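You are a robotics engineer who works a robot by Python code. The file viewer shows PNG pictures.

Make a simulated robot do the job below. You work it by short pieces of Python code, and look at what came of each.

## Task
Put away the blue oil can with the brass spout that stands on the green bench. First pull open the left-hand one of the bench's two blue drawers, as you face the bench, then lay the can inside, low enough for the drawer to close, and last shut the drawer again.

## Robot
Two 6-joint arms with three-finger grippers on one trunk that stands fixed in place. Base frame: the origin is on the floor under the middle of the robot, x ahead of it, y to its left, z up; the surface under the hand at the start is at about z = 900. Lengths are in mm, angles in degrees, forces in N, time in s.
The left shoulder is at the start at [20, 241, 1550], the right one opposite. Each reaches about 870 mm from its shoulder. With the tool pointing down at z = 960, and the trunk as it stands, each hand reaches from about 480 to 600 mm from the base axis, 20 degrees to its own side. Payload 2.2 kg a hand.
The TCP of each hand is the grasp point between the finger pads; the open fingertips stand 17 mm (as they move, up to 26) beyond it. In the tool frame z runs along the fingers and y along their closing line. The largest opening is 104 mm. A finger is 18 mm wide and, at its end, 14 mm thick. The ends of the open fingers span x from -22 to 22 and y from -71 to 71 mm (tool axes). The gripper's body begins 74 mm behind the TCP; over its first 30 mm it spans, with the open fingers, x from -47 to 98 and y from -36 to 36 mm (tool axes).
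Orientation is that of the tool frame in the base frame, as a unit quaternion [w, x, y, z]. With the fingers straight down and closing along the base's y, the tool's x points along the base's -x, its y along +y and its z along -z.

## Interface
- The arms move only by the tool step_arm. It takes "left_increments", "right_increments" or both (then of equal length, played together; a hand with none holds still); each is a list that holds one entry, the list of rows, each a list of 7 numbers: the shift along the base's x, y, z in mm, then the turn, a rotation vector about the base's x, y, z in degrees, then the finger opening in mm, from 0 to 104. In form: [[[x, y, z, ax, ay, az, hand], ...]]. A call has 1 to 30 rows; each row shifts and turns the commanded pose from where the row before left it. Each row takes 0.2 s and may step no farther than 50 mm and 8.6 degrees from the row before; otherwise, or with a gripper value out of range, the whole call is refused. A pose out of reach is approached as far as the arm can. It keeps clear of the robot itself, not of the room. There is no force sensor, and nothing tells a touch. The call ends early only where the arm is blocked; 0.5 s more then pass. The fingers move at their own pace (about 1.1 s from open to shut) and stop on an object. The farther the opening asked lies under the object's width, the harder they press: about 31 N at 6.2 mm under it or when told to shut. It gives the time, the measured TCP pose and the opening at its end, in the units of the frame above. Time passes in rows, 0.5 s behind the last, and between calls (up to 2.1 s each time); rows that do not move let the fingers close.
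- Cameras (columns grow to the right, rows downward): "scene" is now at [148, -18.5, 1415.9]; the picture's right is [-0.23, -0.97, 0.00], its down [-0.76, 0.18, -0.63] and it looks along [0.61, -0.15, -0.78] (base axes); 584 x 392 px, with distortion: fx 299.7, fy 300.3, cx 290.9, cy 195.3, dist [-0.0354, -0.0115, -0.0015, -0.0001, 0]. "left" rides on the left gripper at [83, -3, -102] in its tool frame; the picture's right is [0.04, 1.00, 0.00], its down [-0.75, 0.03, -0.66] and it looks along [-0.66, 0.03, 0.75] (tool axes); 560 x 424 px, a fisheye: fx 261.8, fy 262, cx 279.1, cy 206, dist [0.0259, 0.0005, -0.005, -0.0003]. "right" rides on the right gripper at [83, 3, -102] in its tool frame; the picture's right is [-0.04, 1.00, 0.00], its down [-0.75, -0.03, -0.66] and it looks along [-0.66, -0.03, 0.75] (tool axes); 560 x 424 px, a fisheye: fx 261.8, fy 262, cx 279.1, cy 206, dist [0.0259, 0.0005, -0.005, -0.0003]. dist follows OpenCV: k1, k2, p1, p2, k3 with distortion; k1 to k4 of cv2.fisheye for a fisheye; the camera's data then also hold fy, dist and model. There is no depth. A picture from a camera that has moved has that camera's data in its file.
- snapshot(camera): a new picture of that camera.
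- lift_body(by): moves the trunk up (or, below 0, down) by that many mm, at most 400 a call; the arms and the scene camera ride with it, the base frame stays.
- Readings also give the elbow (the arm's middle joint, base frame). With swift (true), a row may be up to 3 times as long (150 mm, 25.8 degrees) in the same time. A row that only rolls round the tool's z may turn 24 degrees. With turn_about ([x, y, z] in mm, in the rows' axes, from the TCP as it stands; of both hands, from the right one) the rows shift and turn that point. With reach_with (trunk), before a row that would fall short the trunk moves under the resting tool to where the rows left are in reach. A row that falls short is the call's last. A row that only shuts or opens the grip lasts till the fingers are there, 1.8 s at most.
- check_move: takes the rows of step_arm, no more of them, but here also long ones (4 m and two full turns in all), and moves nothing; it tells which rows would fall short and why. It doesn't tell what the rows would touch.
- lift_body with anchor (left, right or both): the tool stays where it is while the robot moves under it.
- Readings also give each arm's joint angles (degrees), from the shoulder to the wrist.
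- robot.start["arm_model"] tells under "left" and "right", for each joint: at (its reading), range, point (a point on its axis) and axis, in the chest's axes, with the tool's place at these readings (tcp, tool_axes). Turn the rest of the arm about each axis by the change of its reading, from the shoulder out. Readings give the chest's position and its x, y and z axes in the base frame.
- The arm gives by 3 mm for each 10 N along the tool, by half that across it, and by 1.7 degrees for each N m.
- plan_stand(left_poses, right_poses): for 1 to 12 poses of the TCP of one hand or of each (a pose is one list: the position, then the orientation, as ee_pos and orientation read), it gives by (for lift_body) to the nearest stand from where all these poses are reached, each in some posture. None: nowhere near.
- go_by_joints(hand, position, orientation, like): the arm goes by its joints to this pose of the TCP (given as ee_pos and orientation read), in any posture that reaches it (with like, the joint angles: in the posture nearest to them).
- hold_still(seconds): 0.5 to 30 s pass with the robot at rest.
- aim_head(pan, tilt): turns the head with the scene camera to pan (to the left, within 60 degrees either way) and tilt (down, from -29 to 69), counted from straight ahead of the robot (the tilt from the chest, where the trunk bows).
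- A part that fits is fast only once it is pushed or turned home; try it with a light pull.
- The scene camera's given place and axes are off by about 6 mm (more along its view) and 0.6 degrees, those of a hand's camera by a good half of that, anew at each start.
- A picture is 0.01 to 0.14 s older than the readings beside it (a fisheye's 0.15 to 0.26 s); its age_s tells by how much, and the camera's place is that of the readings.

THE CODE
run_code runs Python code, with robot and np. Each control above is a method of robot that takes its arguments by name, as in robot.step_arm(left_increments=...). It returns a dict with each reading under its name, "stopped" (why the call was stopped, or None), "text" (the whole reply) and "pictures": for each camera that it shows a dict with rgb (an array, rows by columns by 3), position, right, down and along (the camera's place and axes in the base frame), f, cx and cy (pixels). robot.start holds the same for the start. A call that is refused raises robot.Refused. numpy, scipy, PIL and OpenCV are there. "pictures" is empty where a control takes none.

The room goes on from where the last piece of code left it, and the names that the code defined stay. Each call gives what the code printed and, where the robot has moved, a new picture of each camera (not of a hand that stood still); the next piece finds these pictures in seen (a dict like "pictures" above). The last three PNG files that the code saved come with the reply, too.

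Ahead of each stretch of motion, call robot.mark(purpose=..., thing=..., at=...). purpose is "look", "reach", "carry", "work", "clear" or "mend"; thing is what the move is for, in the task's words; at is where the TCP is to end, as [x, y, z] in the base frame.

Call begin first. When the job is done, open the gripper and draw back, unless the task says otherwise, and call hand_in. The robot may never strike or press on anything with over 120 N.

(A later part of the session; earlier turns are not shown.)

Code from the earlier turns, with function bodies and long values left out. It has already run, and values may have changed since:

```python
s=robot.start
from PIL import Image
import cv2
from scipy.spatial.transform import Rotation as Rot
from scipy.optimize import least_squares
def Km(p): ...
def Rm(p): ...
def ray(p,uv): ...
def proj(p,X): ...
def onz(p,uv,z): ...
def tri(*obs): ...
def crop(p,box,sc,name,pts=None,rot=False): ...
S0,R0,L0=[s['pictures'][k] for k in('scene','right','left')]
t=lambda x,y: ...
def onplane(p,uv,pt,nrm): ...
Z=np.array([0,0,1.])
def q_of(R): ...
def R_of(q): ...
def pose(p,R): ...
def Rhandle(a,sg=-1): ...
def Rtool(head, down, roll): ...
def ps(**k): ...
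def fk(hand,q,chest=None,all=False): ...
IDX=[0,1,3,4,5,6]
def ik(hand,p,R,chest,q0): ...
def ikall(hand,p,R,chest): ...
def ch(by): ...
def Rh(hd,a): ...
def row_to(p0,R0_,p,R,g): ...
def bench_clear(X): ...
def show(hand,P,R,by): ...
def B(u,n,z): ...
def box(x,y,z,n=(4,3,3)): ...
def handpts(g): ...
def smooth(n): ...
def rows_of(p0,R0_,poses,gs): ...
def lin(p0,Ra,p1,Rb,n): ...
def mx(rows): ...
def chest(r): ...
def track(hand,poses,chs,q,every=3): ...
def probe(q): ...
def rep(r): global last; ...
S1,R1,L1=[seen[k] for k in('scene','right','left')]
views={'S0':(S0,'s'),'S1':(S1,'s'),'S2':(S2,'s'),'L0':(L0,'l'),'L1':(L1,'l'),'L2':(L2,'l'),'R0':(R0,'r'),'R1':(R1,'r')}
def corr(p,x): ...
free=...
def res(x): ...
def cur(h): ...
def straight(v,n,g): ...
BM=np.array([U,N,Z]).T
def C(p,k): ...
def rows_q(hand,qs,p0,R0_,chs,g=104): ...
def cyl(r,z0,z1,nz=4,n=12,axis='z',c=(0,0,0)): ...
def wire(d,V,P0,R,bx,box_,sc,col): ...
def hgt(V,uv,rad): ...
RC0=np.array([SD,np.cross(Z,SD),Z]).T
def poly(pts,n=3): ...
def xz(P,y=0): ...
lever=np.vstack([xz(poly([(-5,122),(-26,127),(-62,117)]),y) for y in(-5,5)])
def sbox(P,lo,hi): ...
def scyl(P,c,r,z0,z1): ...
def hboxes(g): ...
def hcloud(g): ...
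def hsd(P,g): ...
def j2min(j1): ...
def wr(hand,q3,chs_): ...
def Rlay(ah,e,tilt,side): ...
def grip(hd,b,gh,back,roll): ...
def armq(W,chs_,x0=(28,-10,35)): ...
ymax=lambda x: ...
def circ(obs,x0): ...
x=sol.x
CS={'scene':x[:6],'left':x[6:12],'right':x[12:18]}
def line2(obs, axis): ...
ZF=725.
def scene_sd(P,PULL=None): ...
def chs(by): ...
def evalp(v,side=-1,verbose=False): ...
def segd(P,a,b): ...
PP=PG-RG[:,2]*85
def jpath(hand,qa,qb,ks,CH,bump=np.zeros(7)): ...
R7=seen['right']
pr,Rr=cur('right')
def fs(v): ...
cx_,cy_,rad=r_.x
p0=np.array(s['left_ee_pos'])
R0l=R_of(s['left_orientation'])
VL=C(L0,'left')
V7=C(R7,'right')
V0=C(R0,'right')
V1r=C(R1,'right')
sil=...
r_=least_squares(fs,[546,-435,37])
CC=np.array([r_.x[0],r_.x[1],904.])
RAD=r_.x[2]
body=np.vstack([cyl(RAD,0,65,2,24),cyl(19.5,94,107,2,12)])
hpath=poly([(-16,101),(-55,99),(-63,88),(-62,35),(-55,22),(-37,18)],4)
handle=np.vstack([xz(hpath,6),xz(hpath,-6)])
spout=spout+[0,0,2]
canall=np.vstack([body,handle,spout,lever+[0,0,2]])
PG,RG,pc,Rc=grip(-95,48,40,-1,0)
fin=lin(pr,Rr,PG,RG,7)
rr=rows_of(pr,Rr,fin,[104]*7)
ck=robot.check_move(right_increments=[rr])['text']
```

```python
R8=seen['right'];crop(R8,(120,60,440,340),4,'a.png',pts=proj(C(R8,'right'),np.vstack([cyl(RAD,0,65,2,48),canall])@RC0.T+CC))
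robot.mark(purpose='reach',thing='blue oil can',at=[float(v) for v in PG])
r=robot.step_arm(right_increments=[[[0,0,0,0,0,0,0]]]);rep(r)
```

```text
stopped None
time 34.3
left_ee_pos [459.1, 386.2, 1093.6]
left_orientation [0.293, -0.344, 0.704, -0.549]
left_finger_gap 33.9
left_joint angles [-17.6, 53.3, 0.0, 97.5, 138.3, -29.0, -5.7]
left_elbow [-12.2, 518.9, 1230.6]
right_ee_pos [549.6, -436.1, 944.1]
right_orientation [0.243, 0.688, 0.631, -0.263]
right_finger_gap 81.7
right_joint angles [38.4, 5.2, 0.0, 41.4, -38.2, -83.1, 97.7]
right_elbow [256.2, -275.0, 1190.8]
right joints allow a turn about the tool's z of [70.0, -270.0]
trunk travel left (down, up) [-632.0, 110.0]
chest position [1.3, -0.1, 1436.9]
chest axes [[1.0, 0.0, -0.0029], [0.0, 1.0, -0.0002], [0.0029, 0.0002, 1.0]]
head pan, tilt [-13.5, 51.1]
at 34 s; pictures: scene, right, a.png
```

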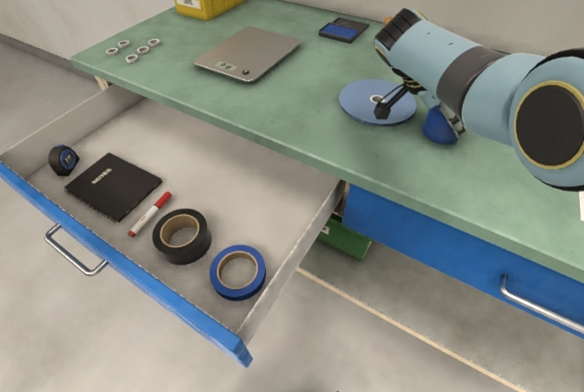

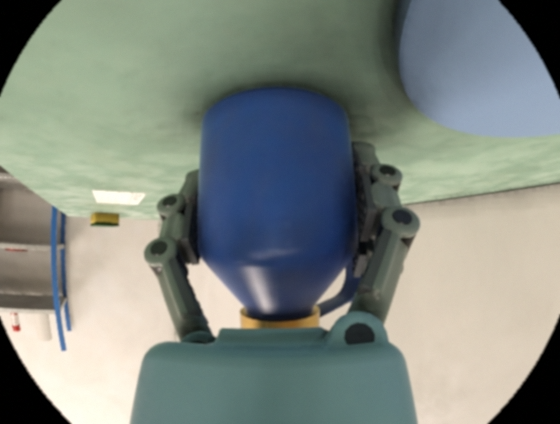

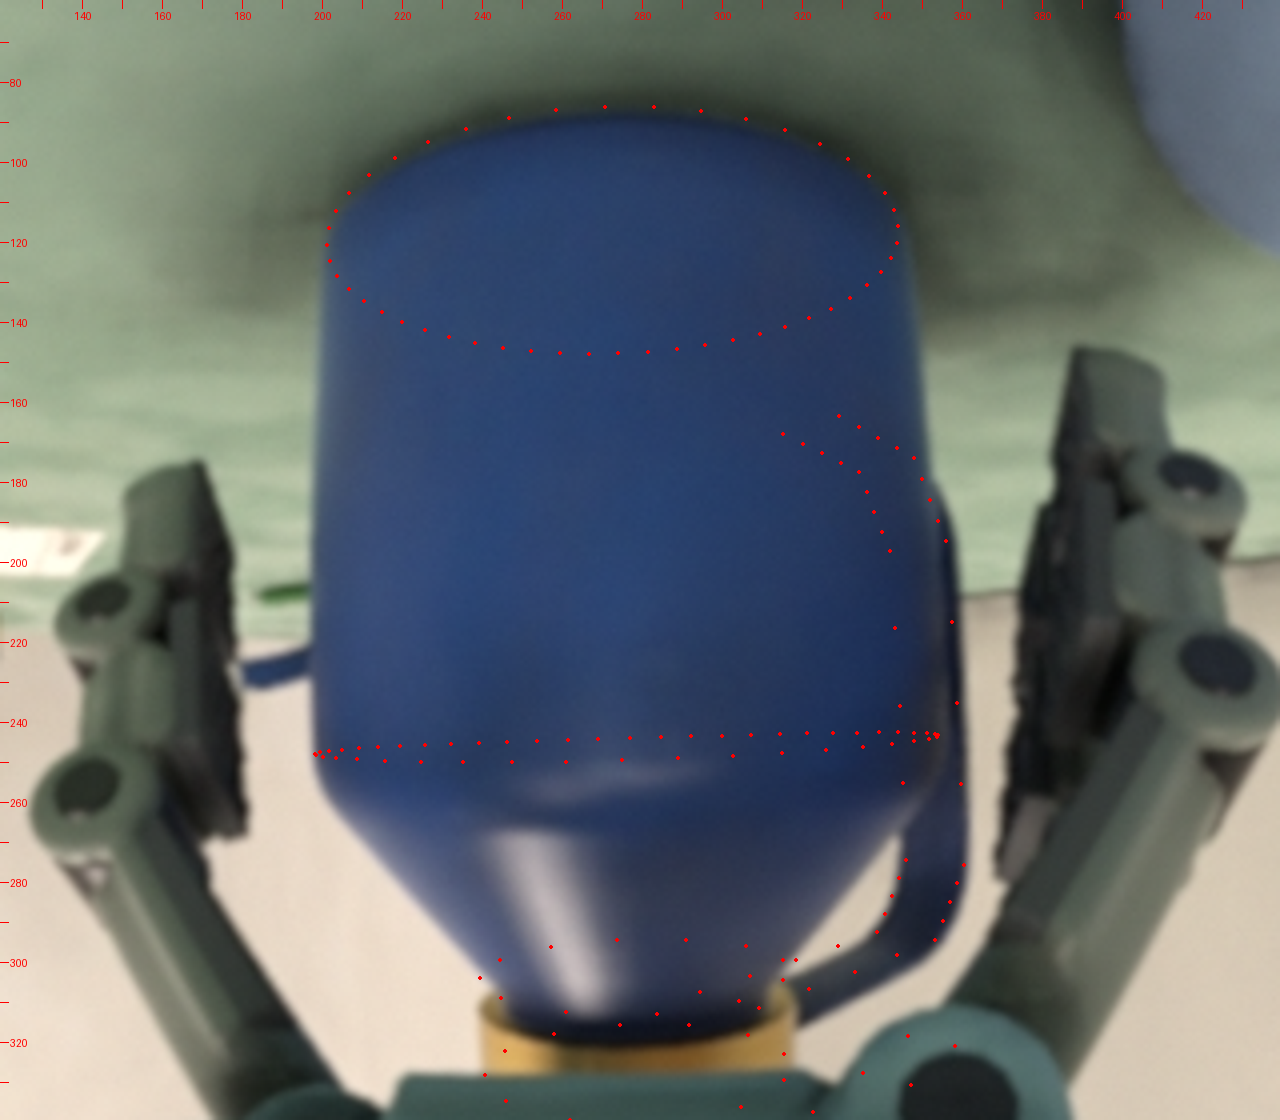

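```python
R9=seen['right'];pr,Rr=cur('right');V9=C(R9,'right')
im=Image.fromarray((255*(R9['rgb']/255.)**.6).astype(np.uint8));R9b=dict(R9);R9b['rgb']=np.array(im)
crop(R9b,(130,110,430,345),5,'a.png')
crop(seen['scene'],(370,60,490,160),8,'b.png')
# pad edges on the open hand, for comparison
p8=np.array([549.0,-437.1,942.4]);V8=C(R8,'right')
for uv,xt in[((169,175),9),((177,203),-9),((165,208),9),((178,222),-9),((172,268),9),((181,268),-9),((387,147),22),((390,176),22),((397,218),22),((369,278),-22)]:
    X=onplane(V8,uv,p8+Rr[:,0]*xt,Rr[:,0]);print(uv,(X-p8)@Rr)
```

```text
(169, 175) [  9.  -58.8   9.4]
(177, 203) [ -9.  -58.4   6.3]
(165, 208) [  9.  -51.  -18.7]
(178, 222) [ -9.  -52.7  -9.7]
(172, 268) [  9.  -36.7 -52.7]
(181, 268) [ -9.  -42.6 -39.8]
(387, 147) [22.  58.2  8.1]
(390, 176) [ 22.   50.7 -17.7]
(397, 218) [ 22.   44.9 -43.1]
(369, 278) [-22.   44.6 -39. ]
at 34 s; pictures: a.png, b.png
```

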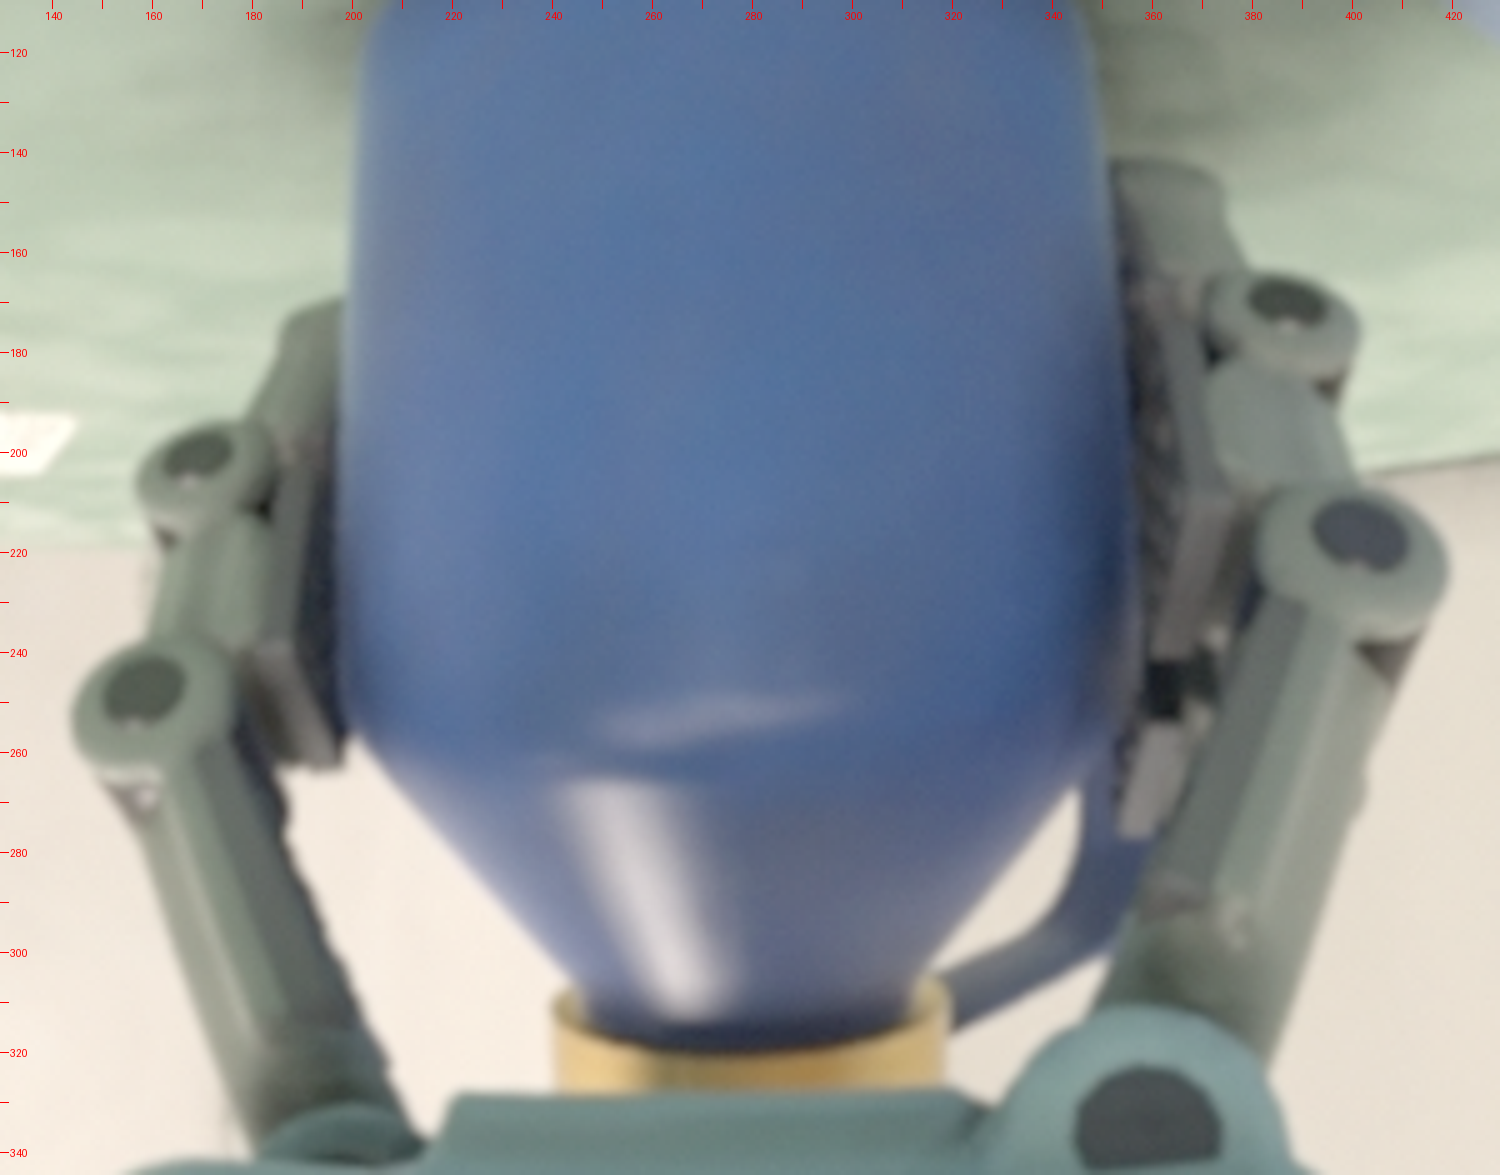

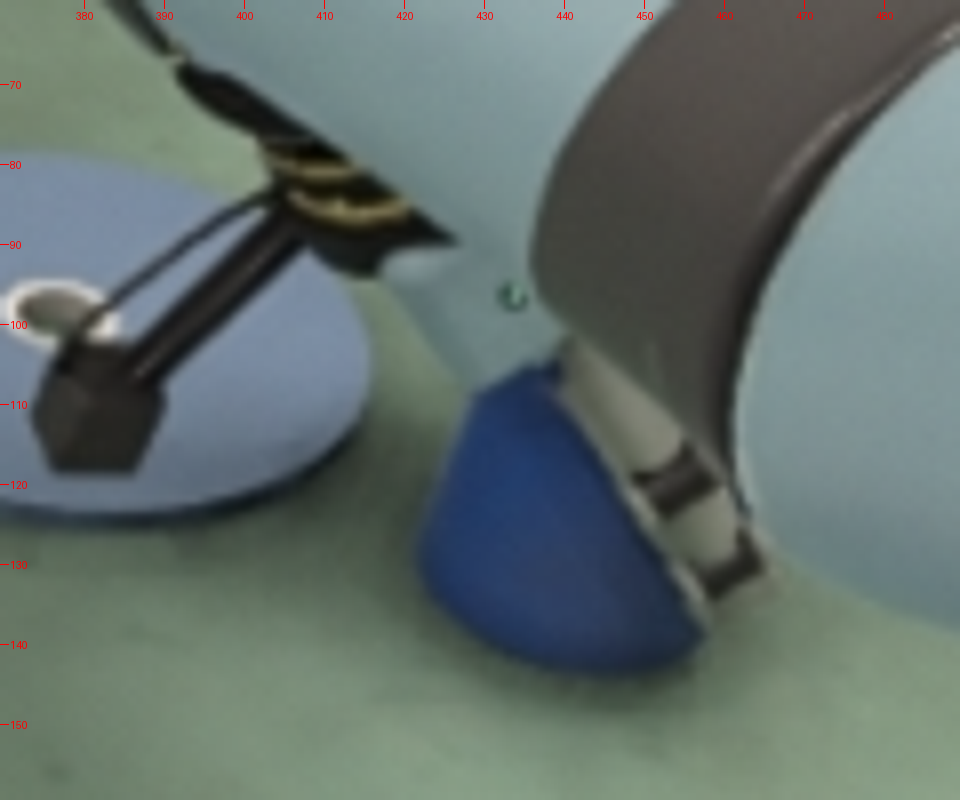

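```python
views.update({'R7':(R7,'r'),'R8':(R8,'r')})
free['disc']['R7']=(482.5,26);free['disc']['S6']=(377.5,99.5);free['tip']['R7']=(113.5,339)
del free['cap']
names=list(free);X0=np.array([tri(*[(views[v][0],uv) for v,uv in free[k].items()])[0] for k in names])
nX=X0.size
tool={'R0':(np.array(s['right_ee_pos']),R_of(s['right_orientation'])),'L0':(np.array(s['left_ee_pos']),R_of(s['left_orientation']))}
fing={'R0':{'t1':(168.5,174.5),'t2':(388,146.3),'d1':(145,209.5),'d2':(417,178),'p1':(141,257),'p2':(424.5,226)},
      'L0':{'t1':(156.5,161.3),'t2':(388.3,148.3),'d1':(128,195.5),'d2':(418.5,181.5),'p1':(120,245.5),'p2':(426,231)}}
silv=[('R7',(235.5,95)),('R7',(233.8,150)),('R7',(329,90)),('R7',(335.8,150)),('R0',(92,127.5)),('R0',(82,135)),('R0',(128,161)),('R0',(118,174)),('R1',(57,65)),('R1',(53,112)),('R8',(199.5,150)),('R8',(197,235)),('R8',(349.5,150)),('R8',(355.5,235))]
basev=[('R7',(283,56)),('R7',(262,59.5)),('R7',(305,59)),('R0',(120,116)),('R0',(134,129)),('R1',(45,39.5)),('R8',(275,88)),('R8',(240,93)),('R8',(310,92)),('S6',(443,143.5)),('S6',(430,140.5))]
def res2(y):
    xx=y[:28+nX];e=y[28+nX:];o=list(res(xx))
    o[-18:]=list(xx[:6]/[4,4,6,.5,.5,.5])+list(xx[6:12]/[3,3,4,.3,.3,.3])+list(xx[12:18]/[3,3,4,.3,.3,.3])
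    cs={'s':xx[:6],'l':xx[6:12],'r':xx[12:18]};V={k:corr(p,cs[c]) for k,(p,c) in views.items()}
    ty,tz,dy,dz,py,pz,ex,cx,cy,rad,zb=e
    F={'t1':(8.5,-ty,tz),'t2':(21.5,ty,tz),'d1':(9+ex,-dy,dz),'d2':(22+ex,dy,dz),'p1':(9+ex,-py,pz),'p2':(22+ex,py,pz)}
    for v,ob in fing.items():
        for k,uv in ob.items(): o+=list((proj(V[v],tool[v][0]+tool[v][1]@np.array(F[k]))[0]-uv)/1.)
    o+=[(tz-16)/1.5,(ex-1)/1.5]
    for v,uv in silv:
        p,d=ray(V[v],uv);o.append((abs(np.cross(np.r_[d[:2]/np.linalg.norm(d[:2]),0],[cx-p[0],cy-p[1],0])[2])-rad)/.7)
    for v,uv in basev:
        P=onz(V[v],uv,zb);o.append((np.hypot(P[0]-cx,P[1]-cy)-rad+1)/2.)
    return np.array(o)
sol=least_squares(res2,np.r_[x[:28],X0.ravel(),60,16,64,-10,60,-35,1,548,-436,38,904],loss='soft_l1',max_nfev=40);y=sol.x
print('cams',y[:18].reshape(3,6).round(2).tolist());print('model',y[18:28]);print('extra',y[28+nX:])
for k,P in zip(names,y[28:28+nX].reshape(-1,3)):print(k,P,P@BM)
print(np.sqrt(np.mean(sol.fun**2)),np.abs(sol.fun).max())
```

```text
cams [[2.96, -4.02, -4.37, -0.44, -0.38, 0.51], [4.58, 0.55, 5.66, -0.01, 0.24, 0.02], [1.01, 0.15, -1.81, 0.1, -0.22, 0.28]]
model [  45.  -509.1 -474.4  789.4  530.1  690.7  206.7 1010.2  709.9  858.9]
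extra [  61.7   16.6   64.6  -14.4   54.6  -44.     0.5  547.6 -434.8   38.1  905.2]
disc [ 680.5 -350.   911.6] [ 235.  -728.3  911.6]
btn [859.4 -73.3 919. ] [ 557.  -658.5  919. ]
n1 [1046.7  225.7  908. ] [ 900.7 -578.9  908. ]
n2 [1113.4  289.9  905.4] [ 993.3 -580.6  905.4]
n3 [1149.7  259.6  909.3] [ 997.6 -627.7  909.3]
tip [ 462.7 -350.1 1083.6] [  80.6 -574.6 1083.6]
lab1 [998.7  62.1 397.1] [ 751.3 -660.9  397.1]
lab2 [ 694.  -242.8  399.1] [ 320.2 -661.8  399.1]
bookbot [729.9 191.3 725. ] [ 652.1 -379.7  725. ]
booktop [729.5 192.9 733.8] [ 652.9 -378.3  733.8]
bookfar [873.5 343.5 732.3] [ 861.2 -373.2  732.3]
booknear [622.  290.8 724. ] [ 645.8 -233.   724. ]
mark [606.6 227.7 739.3] [ 590.4 -266.9  739.3]
oTRb [266.8  29.5 855.1] [ 209.8 -167.5  855.1]
oBR [251.   40.5 714. ] [ 206.4 -148.5  714. ]
oBRb [263.2  28.3 713.1] [ 206.4 -165.7  713.1]
0.8067433856330624 5.911952208699631
at 34 s; pictures: none, as the robot has not moved
```

```python
CS={'scene':y[:6],'left':y[6:12],'right':y[12:18]}
CC=np.array([548.6,-435.,905.]);RAD=38.1
CH=chest(last)
pc=(pr-CC)@RC0;Rc=RC0.T@Rr;print('tcp in can frame',pc)
can_t=(canall-pc)@Rc   # can in the tool frame
def laypose(ah,e,u_,n_,dz=0):
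    RL=Rlay(ah,e,0,-1);O=B(u_,n_,ZF+RAD+dz)-RL[:,2]*40;return O+RL@pc,RL@Rc
def clear(p,R,g=82):
    a=scene_sd(hcloud(g)@R.T+p);b=scene_sd(can_t@R.T+p);W=p-R[:,2]*212;c=scene_sd(W[None])
    return {**{'h_'+k:round(v) for k,v in a.items()},**{'c_'+k:round(v) for k,v in b.items()},'w_bench':round(c['bench']-48),'w_side':round(c['side']-48)}
PF,RF=laypose(-116,30,408,-398);print(PF,PF-RF[:,2]*212,clear(PF,RF,92))
for by in(-170,-185,-200): 
    for q in ikall('right',PF,RF,chs(by)): print(by,q,j2min(q[0]).round(1))
for dz in(70,85,100,115):
    q,e=ik('right',PF+Z*dz,RF,CH,[28,-10,0,35,50,-50,100]);print(dz,q,round(e,1),j2min(q[0]).round(1),{k:v for k,v in clear(PF+Z*dz,RF).items() if v<40})
```

```text
tcp in can frame [-1.5  0.1 39.1]
[571.5   6.3 762.3] [ 480.7 -124.8  902. ] {'h_bench': 33, 'h_side': 35, 'h_front': 170, 'h_blue': 26, 'h_black': 27, 'h_floor': 8, 'c_bench': 87, 'c_side': 13, 'c_front': 182, 'c_blue': 49, 'c_black': 21, 'c_floor': 0, 'w_bench': 16, 'w_side': 31}
-185 [  37.6  -10.2    0.    14.8 -121.4   33.4 -109.3] -13.5
-185 [ 37.5 -10.2   0.   15.   58.5 -33.4  70.8] -13.5
-185 [  41.8  -10.1    0.     6.3 -114.5   31.3 -116.6] -14.5
-200 [  30.5  -10.6    0.    31.3 -133.    39.3  -96.6] -11.4
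-200 [ 30.5 -10.7   0.   31.4  47.  -39.3  83.4] -11.4
70 [ 39.7 -10.2   0.   10.6  62.1 -32.   66.9] 1.4 -14.1 {'h_bench': 26}
85 [ 31.5 -10.6   0.   29.3  48.2 -38.4  82. ] 0.0 -11.7 {'h_bench': 26, 'c_bench': 35}
100 [ 28.1 -11.    0.   38.2  42.8 -42.3  88. ] 0.0 -10.8 {'h_bench': 26, 'c_bench': 22}
115 [ 25.9 -11.4   0.   44.7  39.3 -45.6  92.2] 0.0 -10.2 {'h_bench': 26, 'c_bench': 15}
at 34 s; pictures: none, as the robot has not moved
```

```python
from math import comb
import time
qA,_=ik('right',pr,Rr,CH,last['right_joint angles'])
HOV=88
qB,_=ik('right',PF+Z*HOV,RF,CH,[31,-10,0,30,48,-38,82]);print(qA,qB)
hc=hcloud(82);pts_t=np.vstack([can_t,hc]);nc=len(can_t)
DISC=np.array([680.5,-350])
def sdmin(P):
    Q=P@BM
    d=np.minimum(sbox(Q,(-700,-1200,853),(1100,-495,905)),sbox(Q,(221,-1000,715),(230,-165,826)))
    d=np.minimum(d,scyl(P,DISC,95,900,913))
    return np.minimum(d,sbox(Q,(530,-900,900),(740,-620,925)))
K=6
def bez(Cp,ks): 
    Bm=np.array([[comb(K,i)*k**i*(1-k)**(K-i) for i in range(K+1)] for k in ks]);return Bm@Cp
ks=np.linspace(0,1,25)[1:-1]
def full(v):
    Cp=np.zeros((K+1,7));Cp[0]=qA;Cp[-1]=qB;Cp[1:-1][:,IDX]=v.reshape(K-1,6);return Cp
def cost(v):
    Cp=full(v);Q=bez(Cp,ks);o=[];Ps=[pr];Rs=[Rr]
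    for k,q in zip(ks,Q):
        p,R,J=fk('right',q,CH,True);Ps.append(p);Rs.append(R)
        d=sdmin(pts_t@R.T+p)
        want=min(26,k*220)
        o+=[3*max(0,want-d[:nc].min()),3*max(0,min(24,want)-d[nc:].min()),3*max(0,66-sdmin(J[5:6])[0]),30*max(0,j2min(q[0])+.7-q[1]),3*max(0,27-q[3])]
    Ps.append(PF+Z*HOV);Rs.append(RF)
    dP=np.diff(Ps,axis=0);dR=np.array([Rot.from_matrix(b@a.T).as_rotvec(degrees=True) for a,b in zip(Rs[:-1],Rs[1:])])*3
    return np.r_[o,.3*dP.ravel(),.3*dR.ravel(),1.2*np.diff(dP,axis=0).ravel(),1.2*np.diff(dR,axis=0).ravel()]
v0=np.array([(qA+(qB-qA)*i/K+np.array([14,-3,0,0,0,0,0])*np.sin(np.pi*i/K))[IDX] for i in range(1,K)]).ravel()
t0=time.time();so=least_squares(cost,v0,max_nfev=45,diff_step=1e-3);print(time.time()-t0)
Cp=full(so.x)
for k,q in zip(np.linspace(0,1,21),bez(Cp,np.linspace(0,1,21))):
    p,R,J=fk('right',q,CH,True);d=sdmin(pts_t@R.T+p);a=R@Rc.T[:,2];sp=R@Rc.T[:,0]
    print(round(k,2),p,q[IDX],'j2m',(q[1]-j2min(q[0])).round(1),'can',d[:nc].min().round(),'hand',d[nc:].min().round(),'tilt',np.degrees(np.arccos(np.clip(a[2],-1,1))).round(),'sp',np.degrees(np.arcsin(sp[2])).round())
```

```text
[ 38.2   5.1   0.   41.8 -38.3 -83.2  97.6] [ 30.6 -10.7   0.   31.4  46.9 -39.3  83.4]
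34.58151435852051
0.0 [ 549.6 -436.1  944.1] [ 38.2   5.1  41.8 -38.3 -83.2  97.6] j2m 18.8 can -0.0 hand 9.0 tilt 0.0 sp 0.0
0.05 [ 545.  -408.2  958. ] [ 37.6   3.6  47.3 -35.2 -89.8  97.6] j2m 17.1 can 12.0 hand 17.0 tilt 4.0 sp 3.0
0.1 [ 540.2 -379.9  970.1] [ 37.6   2.3  51.1 -31.7 -95.9  98.6] j2m 15.8 can 21.0 hand 27.0 tilt 8.0 sp 6.0
0.15 [ 535.5 -351.4  980. ] [  37.6    1.    54.4  -28.2 -101.1  100.5] j2m 14.5 can 29.0 hand 36.0 tilt 12.0 sp 10.0
0.2 [ 530.9 -323.1  987.4] [  37.3   -0.3   57.5  -24.7 -105.1  102.9] j2m 13.1 can 34.0 hand 44.0 tilt 16.0 sp 13.0
0.25 [ 526.2 -295.2  991.8] [  36.6   -1.7   60.7  -21.1 -108.1  105.6] j2m 11.6 can 37.0 hand 52.0 tilt 21.0 sp 16.0
0.3 [ 521.2 -267.7  993.6] [  35.4   -3.    63.9  -17.5 -110.   108.6] j2m 9.9 can 37.0 hand 59.0 tilt 25.0 sp 19.0
0.35 [ 516.1 -240.7  992.9] [  33.9   -4.3   66.9  -13.7 -110.9  111.7] j2m 8.2 can 36.0 hand 59.0 tilt 29.0 sp 22.0
0.4 [ 511.3 -214.   990.5] [  32.3   -5.5   69.5   -9.8 -110.9  114.8] j2m 6.5 can 32.0 hand 57.0 tilt 34.0 sp 26.0
0.45 [ 507.  -187.8  986.6] [  30.8   -6.6   71.4   -5.6 -110.2  117.7] j2m 4.9 can 28.0 hand 54.0 tilt 39.0 sp 29.0
0.5 [ 503.8 -162.2  981.6] [  29.5   -7.5   72.4   -1.3 -108.7  120.4] j2m 3.6 can 28.0 hand 49.0 tilt 44.0 sp 33.0
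0.55 [ 502.  -137.4  975.4] [  28.4   -8.3   72.5    3.2 -106.5  122.6] j2m 2.6 can 27.0 hand 39.0 tilt 49.0 sp 37.0
0.6 [ 501.6 -114.   967.8] [  27.6   -8.9   71.7    7.7 -103.5  124.3] j2m 1.8 can 27.0 hand 31.0 tilt 54.0 sp 41.0
0.65 [503.1 -92.3 958.5] [ 26.9  -9.2  70.   12.1 -99.6 125.2] j2m 1.2 can 31.0 hand 32.0 tilt 59.0 sp 44.0
0.7 [506.4 -72.8 947.2] [ 26.4  -9.4  67.6  16.3 -94.6 125.1] j2m 0.9 can 31.0 hand 34.0 tilt 63.0 sp 47.0
0.75 [511.9 -55.7 933.6] [ 26.   -9.5  64.5  20.3 -88.6 123.7] j2m 0.8 can 26.0 hand 35.0 tilt 68.0 sp 49.0
0.8 [519.7 -41.1 917.8] [ 25.6  -9.4  60.9  24.2 -81.2 120.5] j2m 0.7 can 27.0 hand 33.0 tilt 73.0 sp 49.0
0.85 [529.8 -28.6 900.4] [ 25.4  -9.4  56.4  28.1 -72.5 115.4] j2m 0.7 can 28.0 hand 31.0 tilt 78.0 sp 48.0
0.9 [542.3 -17.3 882.6] [ 25.7  -9.5  50.7  32.7 -62.5 107.8] j2m 0.7 can 26.0 hand 29.0 tilt 83.0 sp 43.0
0.95 [556.6  -6.  865.5] [ 27.1  -9.9  42.8  38.5 -51.3  97.3] j2m 0.7 can 27.0 hand 27.0 tilt 87.0 sp 37.0
1.0 [571.5   6.3 850.3] [ 30.6 -10.7  31.4  46.9 -39.3  83.4] j2m 0.8 can 34.0 hand 29.0 tilt 90.0 sp 30.0
at 34 s; pictures: none, as the robot has not moved
```

```python
def seg(k0,k1,n): return [fk('right',q,CH) for q in bez(Cp,k0+(k1-k0)*smooth(n))]
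A=seg(0,.55,16);Bq=seg(.55,1,15)
ra=rows_of(pr,Rr,A,[0]*16);rb=rows_of(*A[-1],Bq,[0]*15);print(mx(ra),mx(rb),np.array(ra[:3]))
allp=seg(0,1,30);ck=robot.check_move(right_increments=[rows_of(pr,Rr,allp,[0]*30)])['text'];print(ck)
if 'every row' in ck:
    robot.mark(purpose='carry',thing='blue oil can',at=[float(v) for v in PF])
    r=robot.step_arm(right_increments=[ra]);rep(r);print(np.array(r['right_ee_pos'])-A[-1][0],Rot.from_matrix(R_of(r['right_orientation'])@A[-1][1].T).as_rotvec(degrees=True))
```

```text
(np.float64(25.3), np.float64(4.55)) (np.float64(17.8), np.float64(5.54)) [[-0.8  5.   2.6  0.6 -0.  -0.6  0. ]
 [-2.4 14.1  7.1  1.8  0.1 -1.7  0. ]
 [-3.6 20.6  9.5  3.   0.2 -2.7  0. ]]
every row is in reach
stopped None
time 38.0
left_ee_pos [459.3, 386.2, 1093.6]
left_orientation [0.292, -0.343, 0.705, -0.548]
left_finger_gap 33.9
left_joint angles [-17.6, 53.3, 0.0, 97.5, 138.3, -29.0, -5.7]
left_elbow [-12.2, 518.9, 1230.6]
right_ee_pos [503.0, -137.3, 972.7]
right_orientation [-0.101, 0.852, 0.514, -0.001]
right_finger_gap 78.8
right_joint angles [28.6, -8.2, 0.0, 71.9, 3.1, -106.0, 122.9]
right_elbow [209.8, -192.9, 1154.2]
right joints allow a turn about the tool's z of [50.0, -290.0]
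trunk travel left (down, up) [-632.0, 110.0]
chest position [1.6, -0.1, 1436.9]
chest axes [[1.0, 0.0, -0.0031], [0.0, 1.0, -0.0001], [0.0031, 0.0001, 1.0]]
head pan, tilt [-13.5, 51.1]
[ 1.   0.1 -2.7] [-0.1 -0.  -0.2]
at 38 s; pictures: scene, right
```

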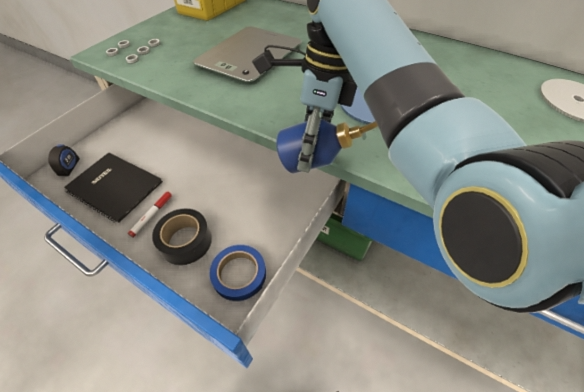

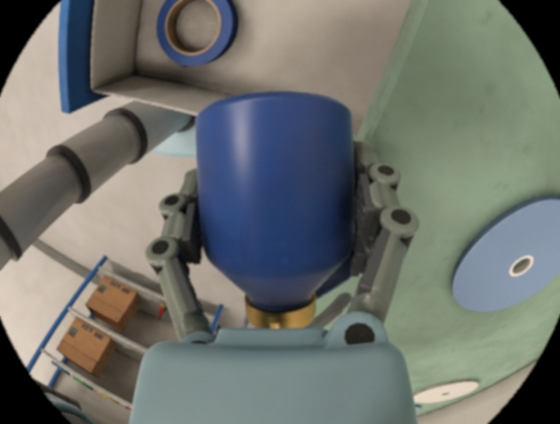

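```python
R10,S10=seen['right'],seen['scene'];pr,Rr=cur('right')
V10=C(R10,'right');VS10=C(S10,'scene')
dense=np.vstack([cyl(RAD,0,65,2,48),cyl(19.5,94,107,2,24),cyl(8,127,127,1,12),handle,spout,lever+[0,0,2]])
W_=((dense-pc)@Rc)@Rr.T+pr
g=lambda p:dict(p,rgb=(255*(p['rgb']/255.)**.65).astype(np.uint8))
crop(g(R10),(170,70,400,345),5,'a.png',pts=proj(V10,W_));crop(g(S10),(265,90,395,185),10,'b.png',pts=proj(VS10,W_));crop(g(S10),(265,90,395,185),10,'c.png')
```

```text
at 38 s; pictures: a.png, b.png, c.png
```

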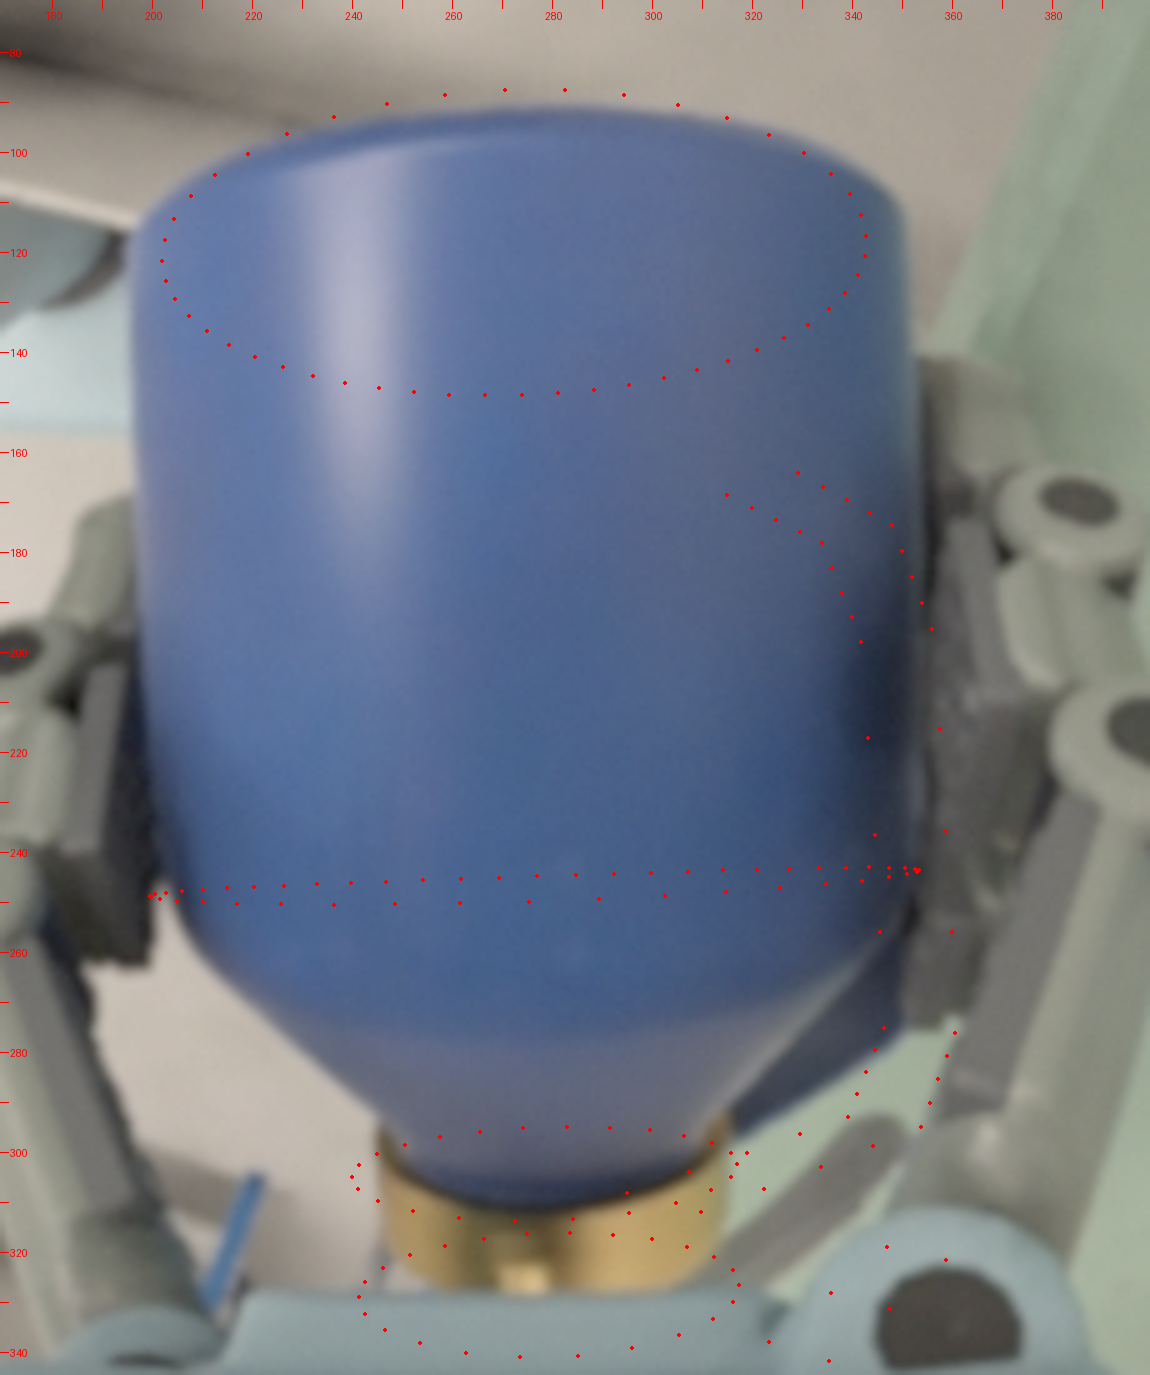

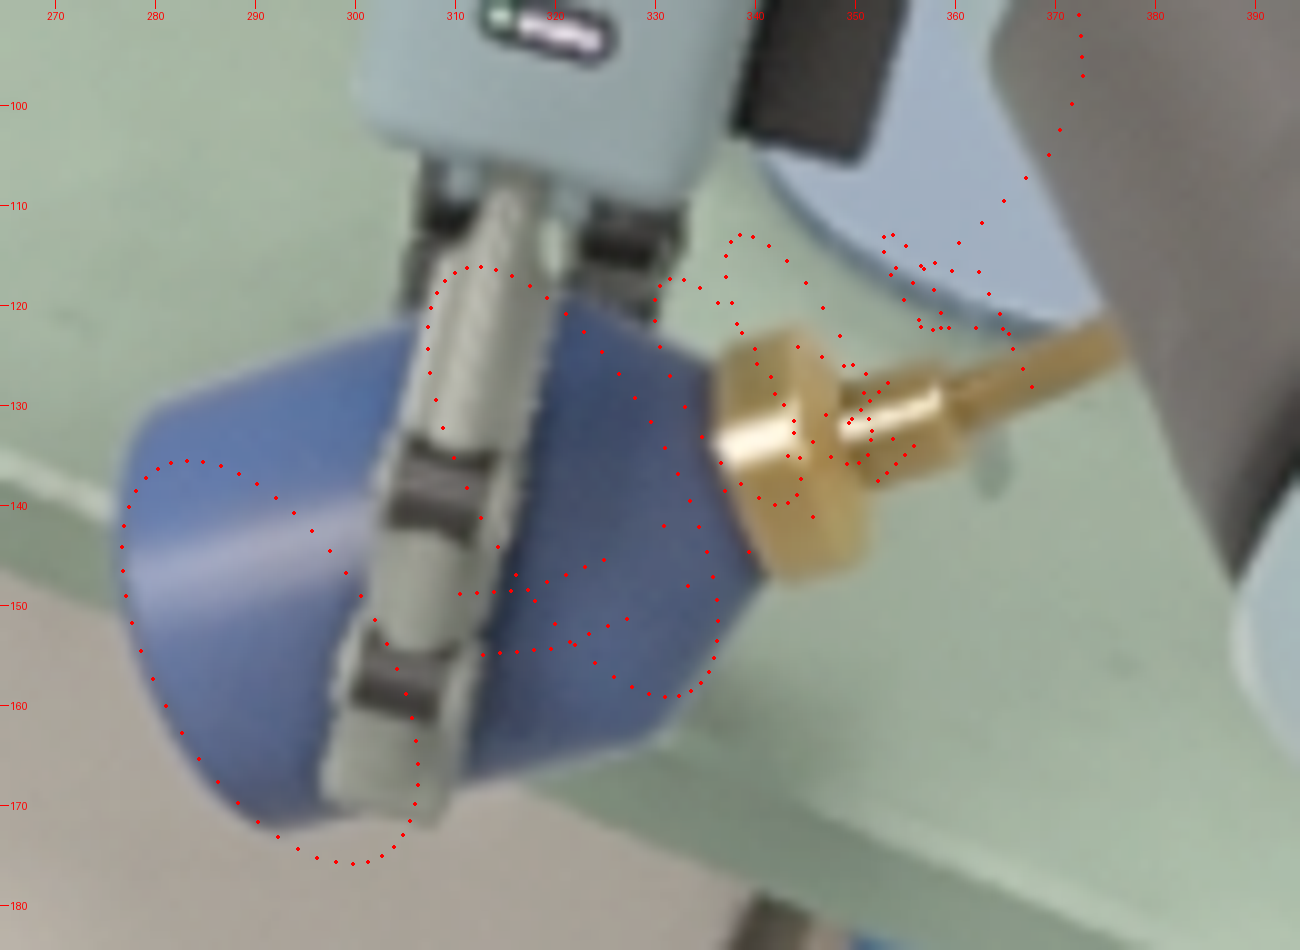

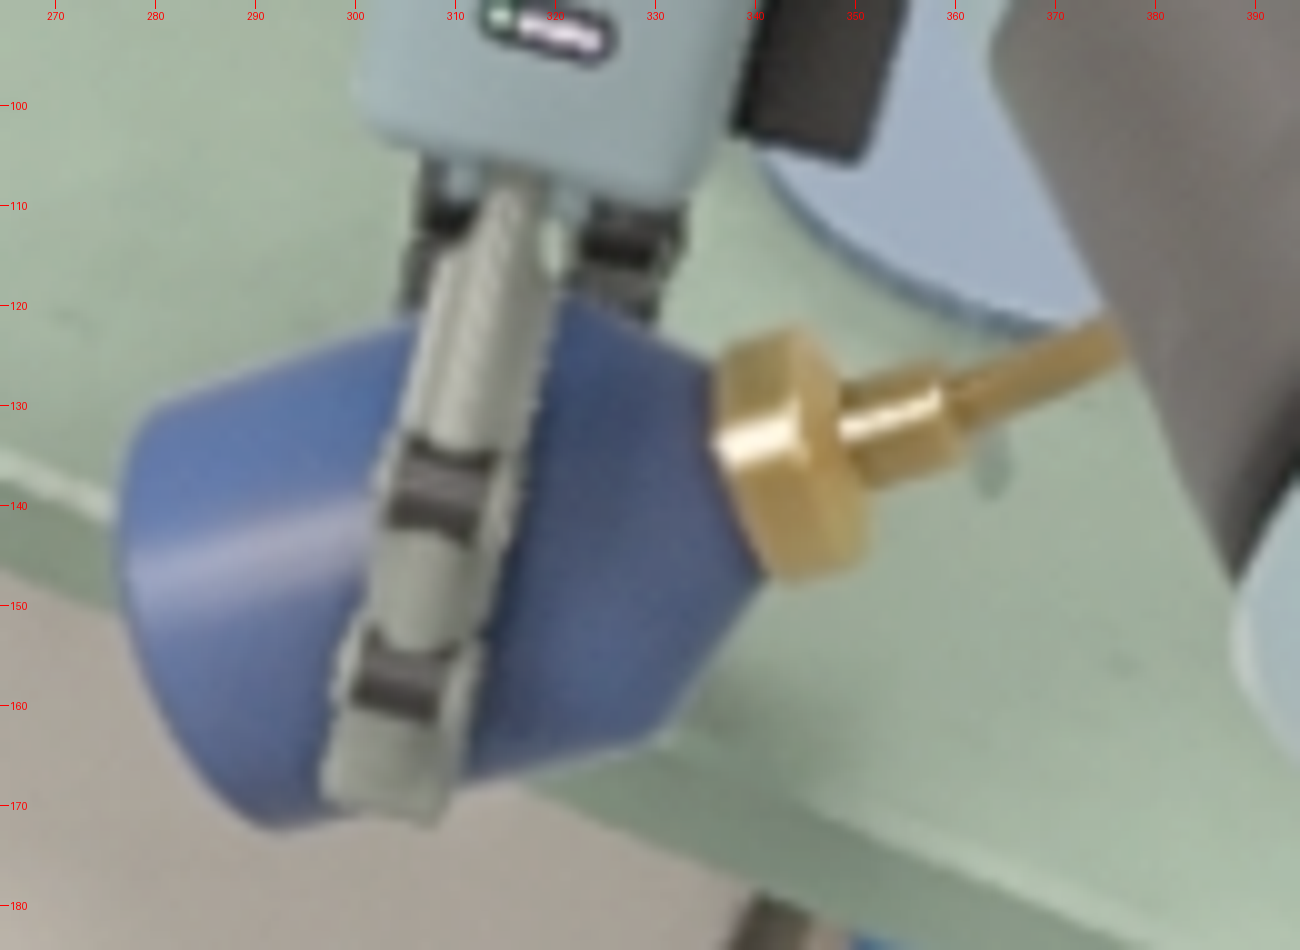

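```python
prof=np.array([(0,0),(35,0),(37.3,1),(38.1,3.5),(38.1,63),(37.6,66),(36,69),(17,94),(19.5,94.5),(19.5,106),(8.3,112),(8.3,127),(0,127)],float)
def sdprof(P):
    q=np.c_[np.hypot(P[:,0],P[:,1]),P[:,2]];d=np.full(len(q),1e9)
    for a,b in zip(prof[:-1],prof[1:]):
        t_=np.clip((q-a)@(b-a)/((b-a)@(b-a)),0,1);d=np.minimum(d,np.linalg.norm(q-a-t_[:,None]*(b-a),axis=1))
    ins=(q[:,1]>0)&(q[:,1]<127)&(q[:,0]<np.interp(q[:,1],prof[1:-1,1],prof[1:-1,0]));return np.where(ins,-d,d)
def raygap(V,uv,O,RL):
    p,d=ray(V,uv);t0=(O+RL[:,2]*55-p)@d;tt=t0+np.linspace(-80,80,321);return sdprof((p+tt[:,None]*d-O)@RL).min()
def canpose(v,p,R):
    Rt=Rot.from_rotvec(np.radians(v[3:6])).as_matrix()@Rc.T   # can axes in tool frame
    Gt=(np.array([0,0,40.])-pc)@Rc+v[:3]
    return p+R@(Gt-Rt[:,2]*40),R@Rt,Gt,Rt
def fitcan(obs,pts,p,R,v0=np.zeros(6)):
    def f(v):
        O,RL,_,_=canpose(v,p,R);o=[raygap(V,uv,O,RL)*w for V,uv,w in obs]
        for V,uv,X,w in pts: o+=list((proj(V,O+RL@np.array(X))[0]-uv)*w)
        return np.r_[o,v*.02]
    r=least_squares(f,v0,diff_step=None,x_scale=1,loss='soft_l1');return r.x,r.fun
# check of the profile on the standing can
print([round(raygap(V_,uv,CC,RC0),1) for V_,uv in[(C(R7,'right'),q) for q in[(283,56),(235.5,95),(335.8,150),(247,177),(322,175),(259.5,202),(313,202),(275,228),(298.5,228)]]])
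o10=[(V10,q,1) for q in[(280,91),(240,94),(320,95),(210,104),(345,106),(195,130),(196.5,180),(200,215),(352,130),(354.5,180),(225,274),(243,291),(330,277),(315,292),(244.5,300),(246,318),(316,300),(314,318)]]
o10s=[(VS10,q,.6) for q in[(285,128.3),(303,122),(315,167),(327,164),(276,145),(281,162),(290,172),(327,121.5),(334,125.5),(333,158.5),(340,149),(340,123.2),(347,147.3),(354,126.2),(357,137)]]
# lever tip from the standing views
lt,e_=tri((C(R7,'right'),(341,225)),(C(R0,'right'),(70,210)));lt=(lt-CC)@RC0;print('lever tip',lt,e_)
p10=[(V10,(348,294),(-58,0,120),.3),(VS10,(363.5,139.3),(-58,0,120),.4)]
for ob in(o10+o10s,o10):
    v,fu=fitcan(ob,p10,pr,Rr,np.array([0,0,0,0,10.,0]));O,RL,Gt,Rt=canpose(v,pr,Rr)
    print(v,'G',Gt,'axis',Rt[:,2]*100,'beta',np.degrees(np.arcsin(-Rt[2,2])).round(1),'rms',np.sqrt(np.mean(fu**2)).round(2))
    if ob is not o10: v10=v
R11=robot.snapshot(camera='right')['pictures']['right']
crop(g(R11),(170,70,400,345),5,'a.png',pts=proj(V10,dense@canpose(v10,pr,Rr)[1].T+canpose(v10,pr,Rr)[0]))
crop(g(S10),(265,90,395,185),10,'b.png',pts=proj(VS10,dense@canpose(v10,pr,Rr)[1].T+canpose(v10,pr,Rr)[0]))
```

```text
[np.float64(1.0), np.float64(1.3), np.float64(-1.0), np.float64(1.6), np.float64(-1.6), np.float64(1.7), np.float64(-1.6), np.float64(2.1), np.float64(-1.7)]
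lever tip [-59.2  -0.7 116.6] [0.8 0.8]
[ 3.7  0.4  1.  -0.8 15.2 -0.4] G [ 3.8 -0.7 -0.4] axis [-84.   -0.1 -54.2] beta 32.8 rms 0.72
[ 4.3  0.9 -1.2  0.7 15.   0.9] G [ 4.4 -0.2 -2.6] axis [-83.9  -0.1 -54.5] beta 33.0 rms 0.49
at 38 s; pictures: a.png, b.png
```

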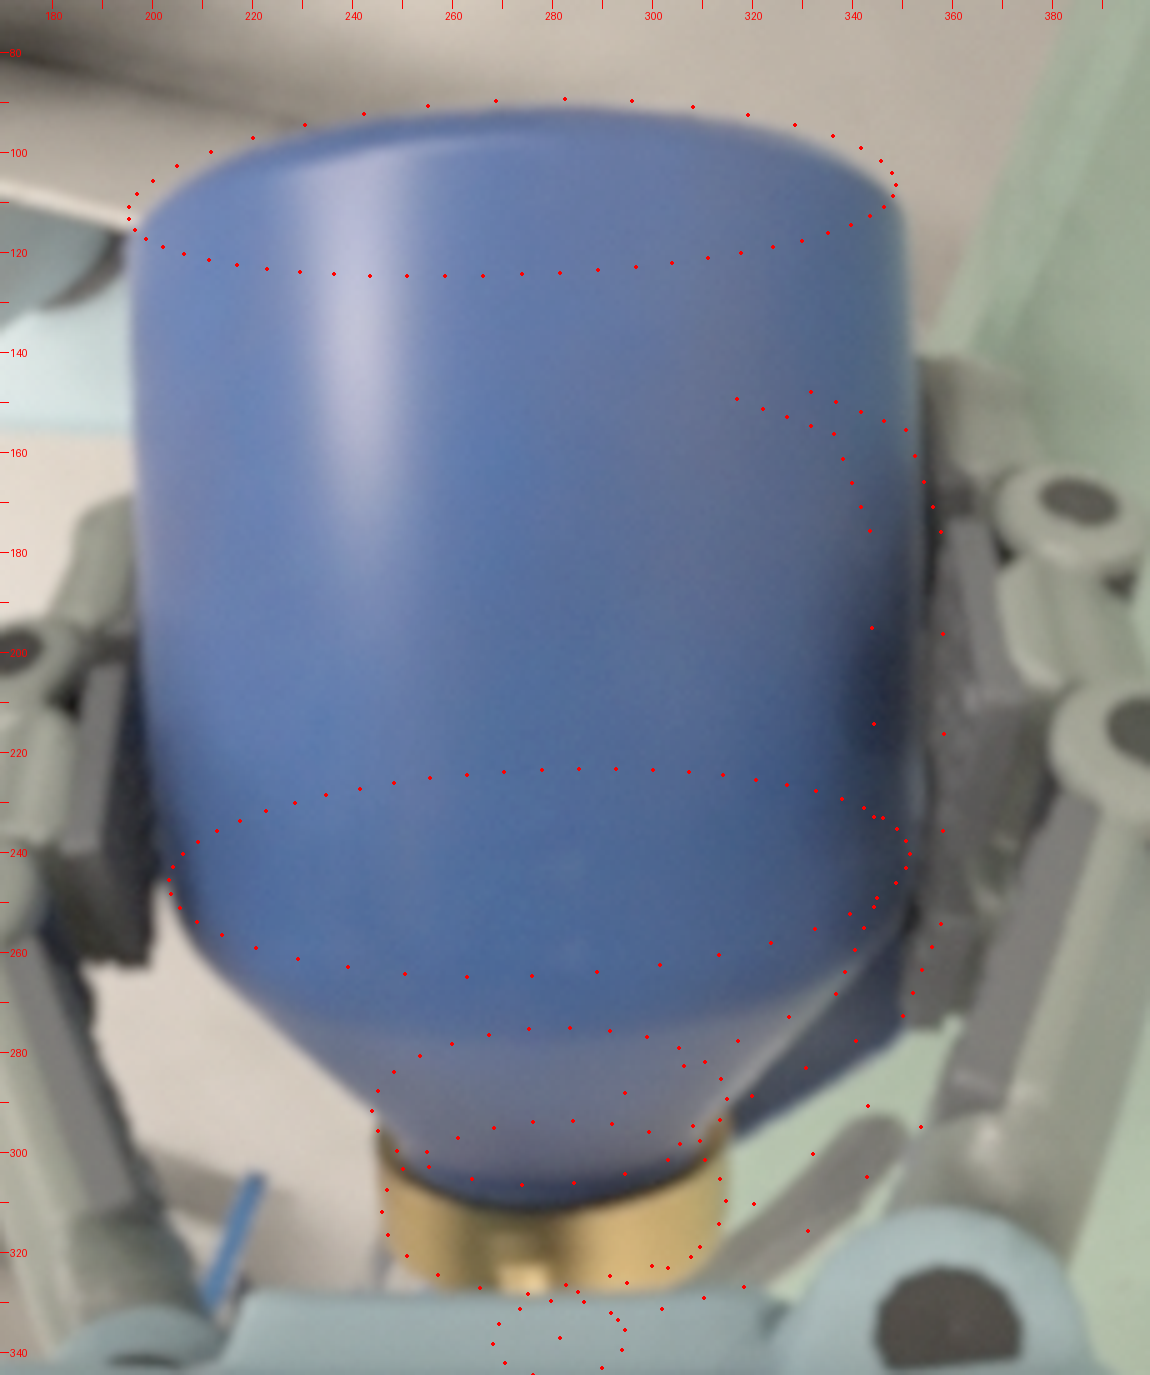

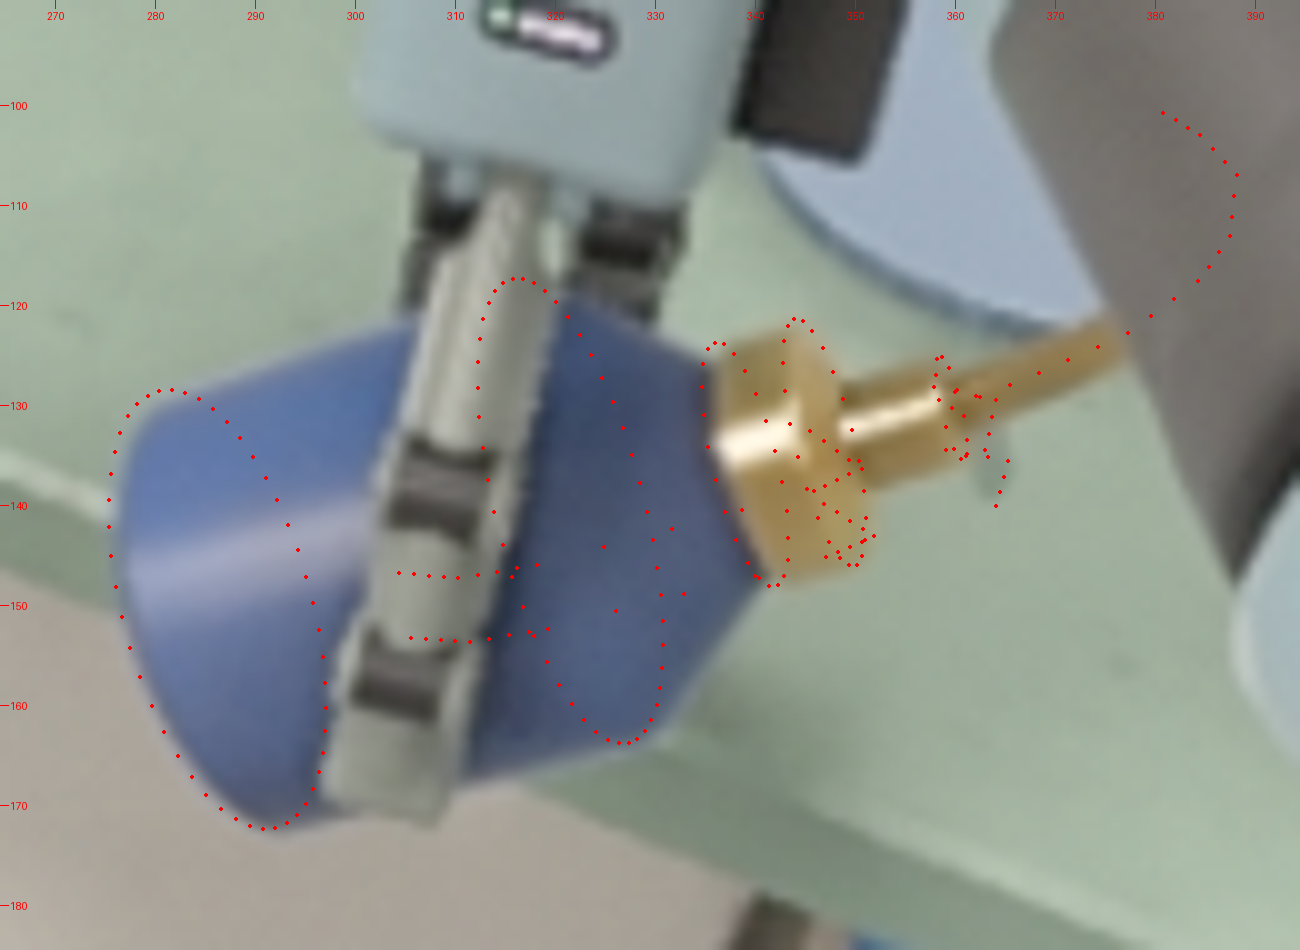

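```python
r=robot.hold_still(seconds=1.5);print(r['time'],r['right_finger_gap'],r['right_ee_pos']);last=r
R12=robot.snapshot(camera='right')['pictures']['right'];S12=robot.snapshot(camera='scene')['pictures']['scene']
O,RL,_,_=canpose(v10,pr,Rr)
crop(g(R12),(170,70,400,345),5,'a.png',pts=proj(V10,dense@RL.T+O));crop(g(S12),(265,90,395,185),10,'b.png',pts=proj(VS10,dense@RL.T+O))
def flow(a,b,box):
    A=cv2.cvtColor(a['rgb'],cv2.COLOR_RGB2GRAY).astype(np.float32)[box[1]:box[3],box[0]:box[2]];Bb=cv2.cvtColor(b['rgb'],cv2.COLOR_RGB2GRAY).astype(np.float32)[box[1]:box[3],box[0]:box[2]]
    return cv2.findTransformECC(A,Bb,np.eye(2,3,dtype=np.float32),cv2.MOTION_TRANSLATION)[1][:,2].round(2).tolist()
print('scene cap',flow(S10,S12,(335,124,372,150)),'palm',flow(S10,S12,(300,85,335,108)),'hand cam cap',flow(R10,R12,(235,280,325,325)),'base',flow(R10,R12,(200,85,350,125)))
```

```text
39.5 78.8 [503.1, -137.4, 972.8]
scene cap [0.1899999976158142, 0.10999999940395355] palm [0.05999999865889549, 0.11999999731779099] hand cam cap [0.009999999776482582, -0.019999999552965164] base [0.029999999329447746, 0.05999999865889549]
at 39 s; pictures: scene, a.png, b.png
```

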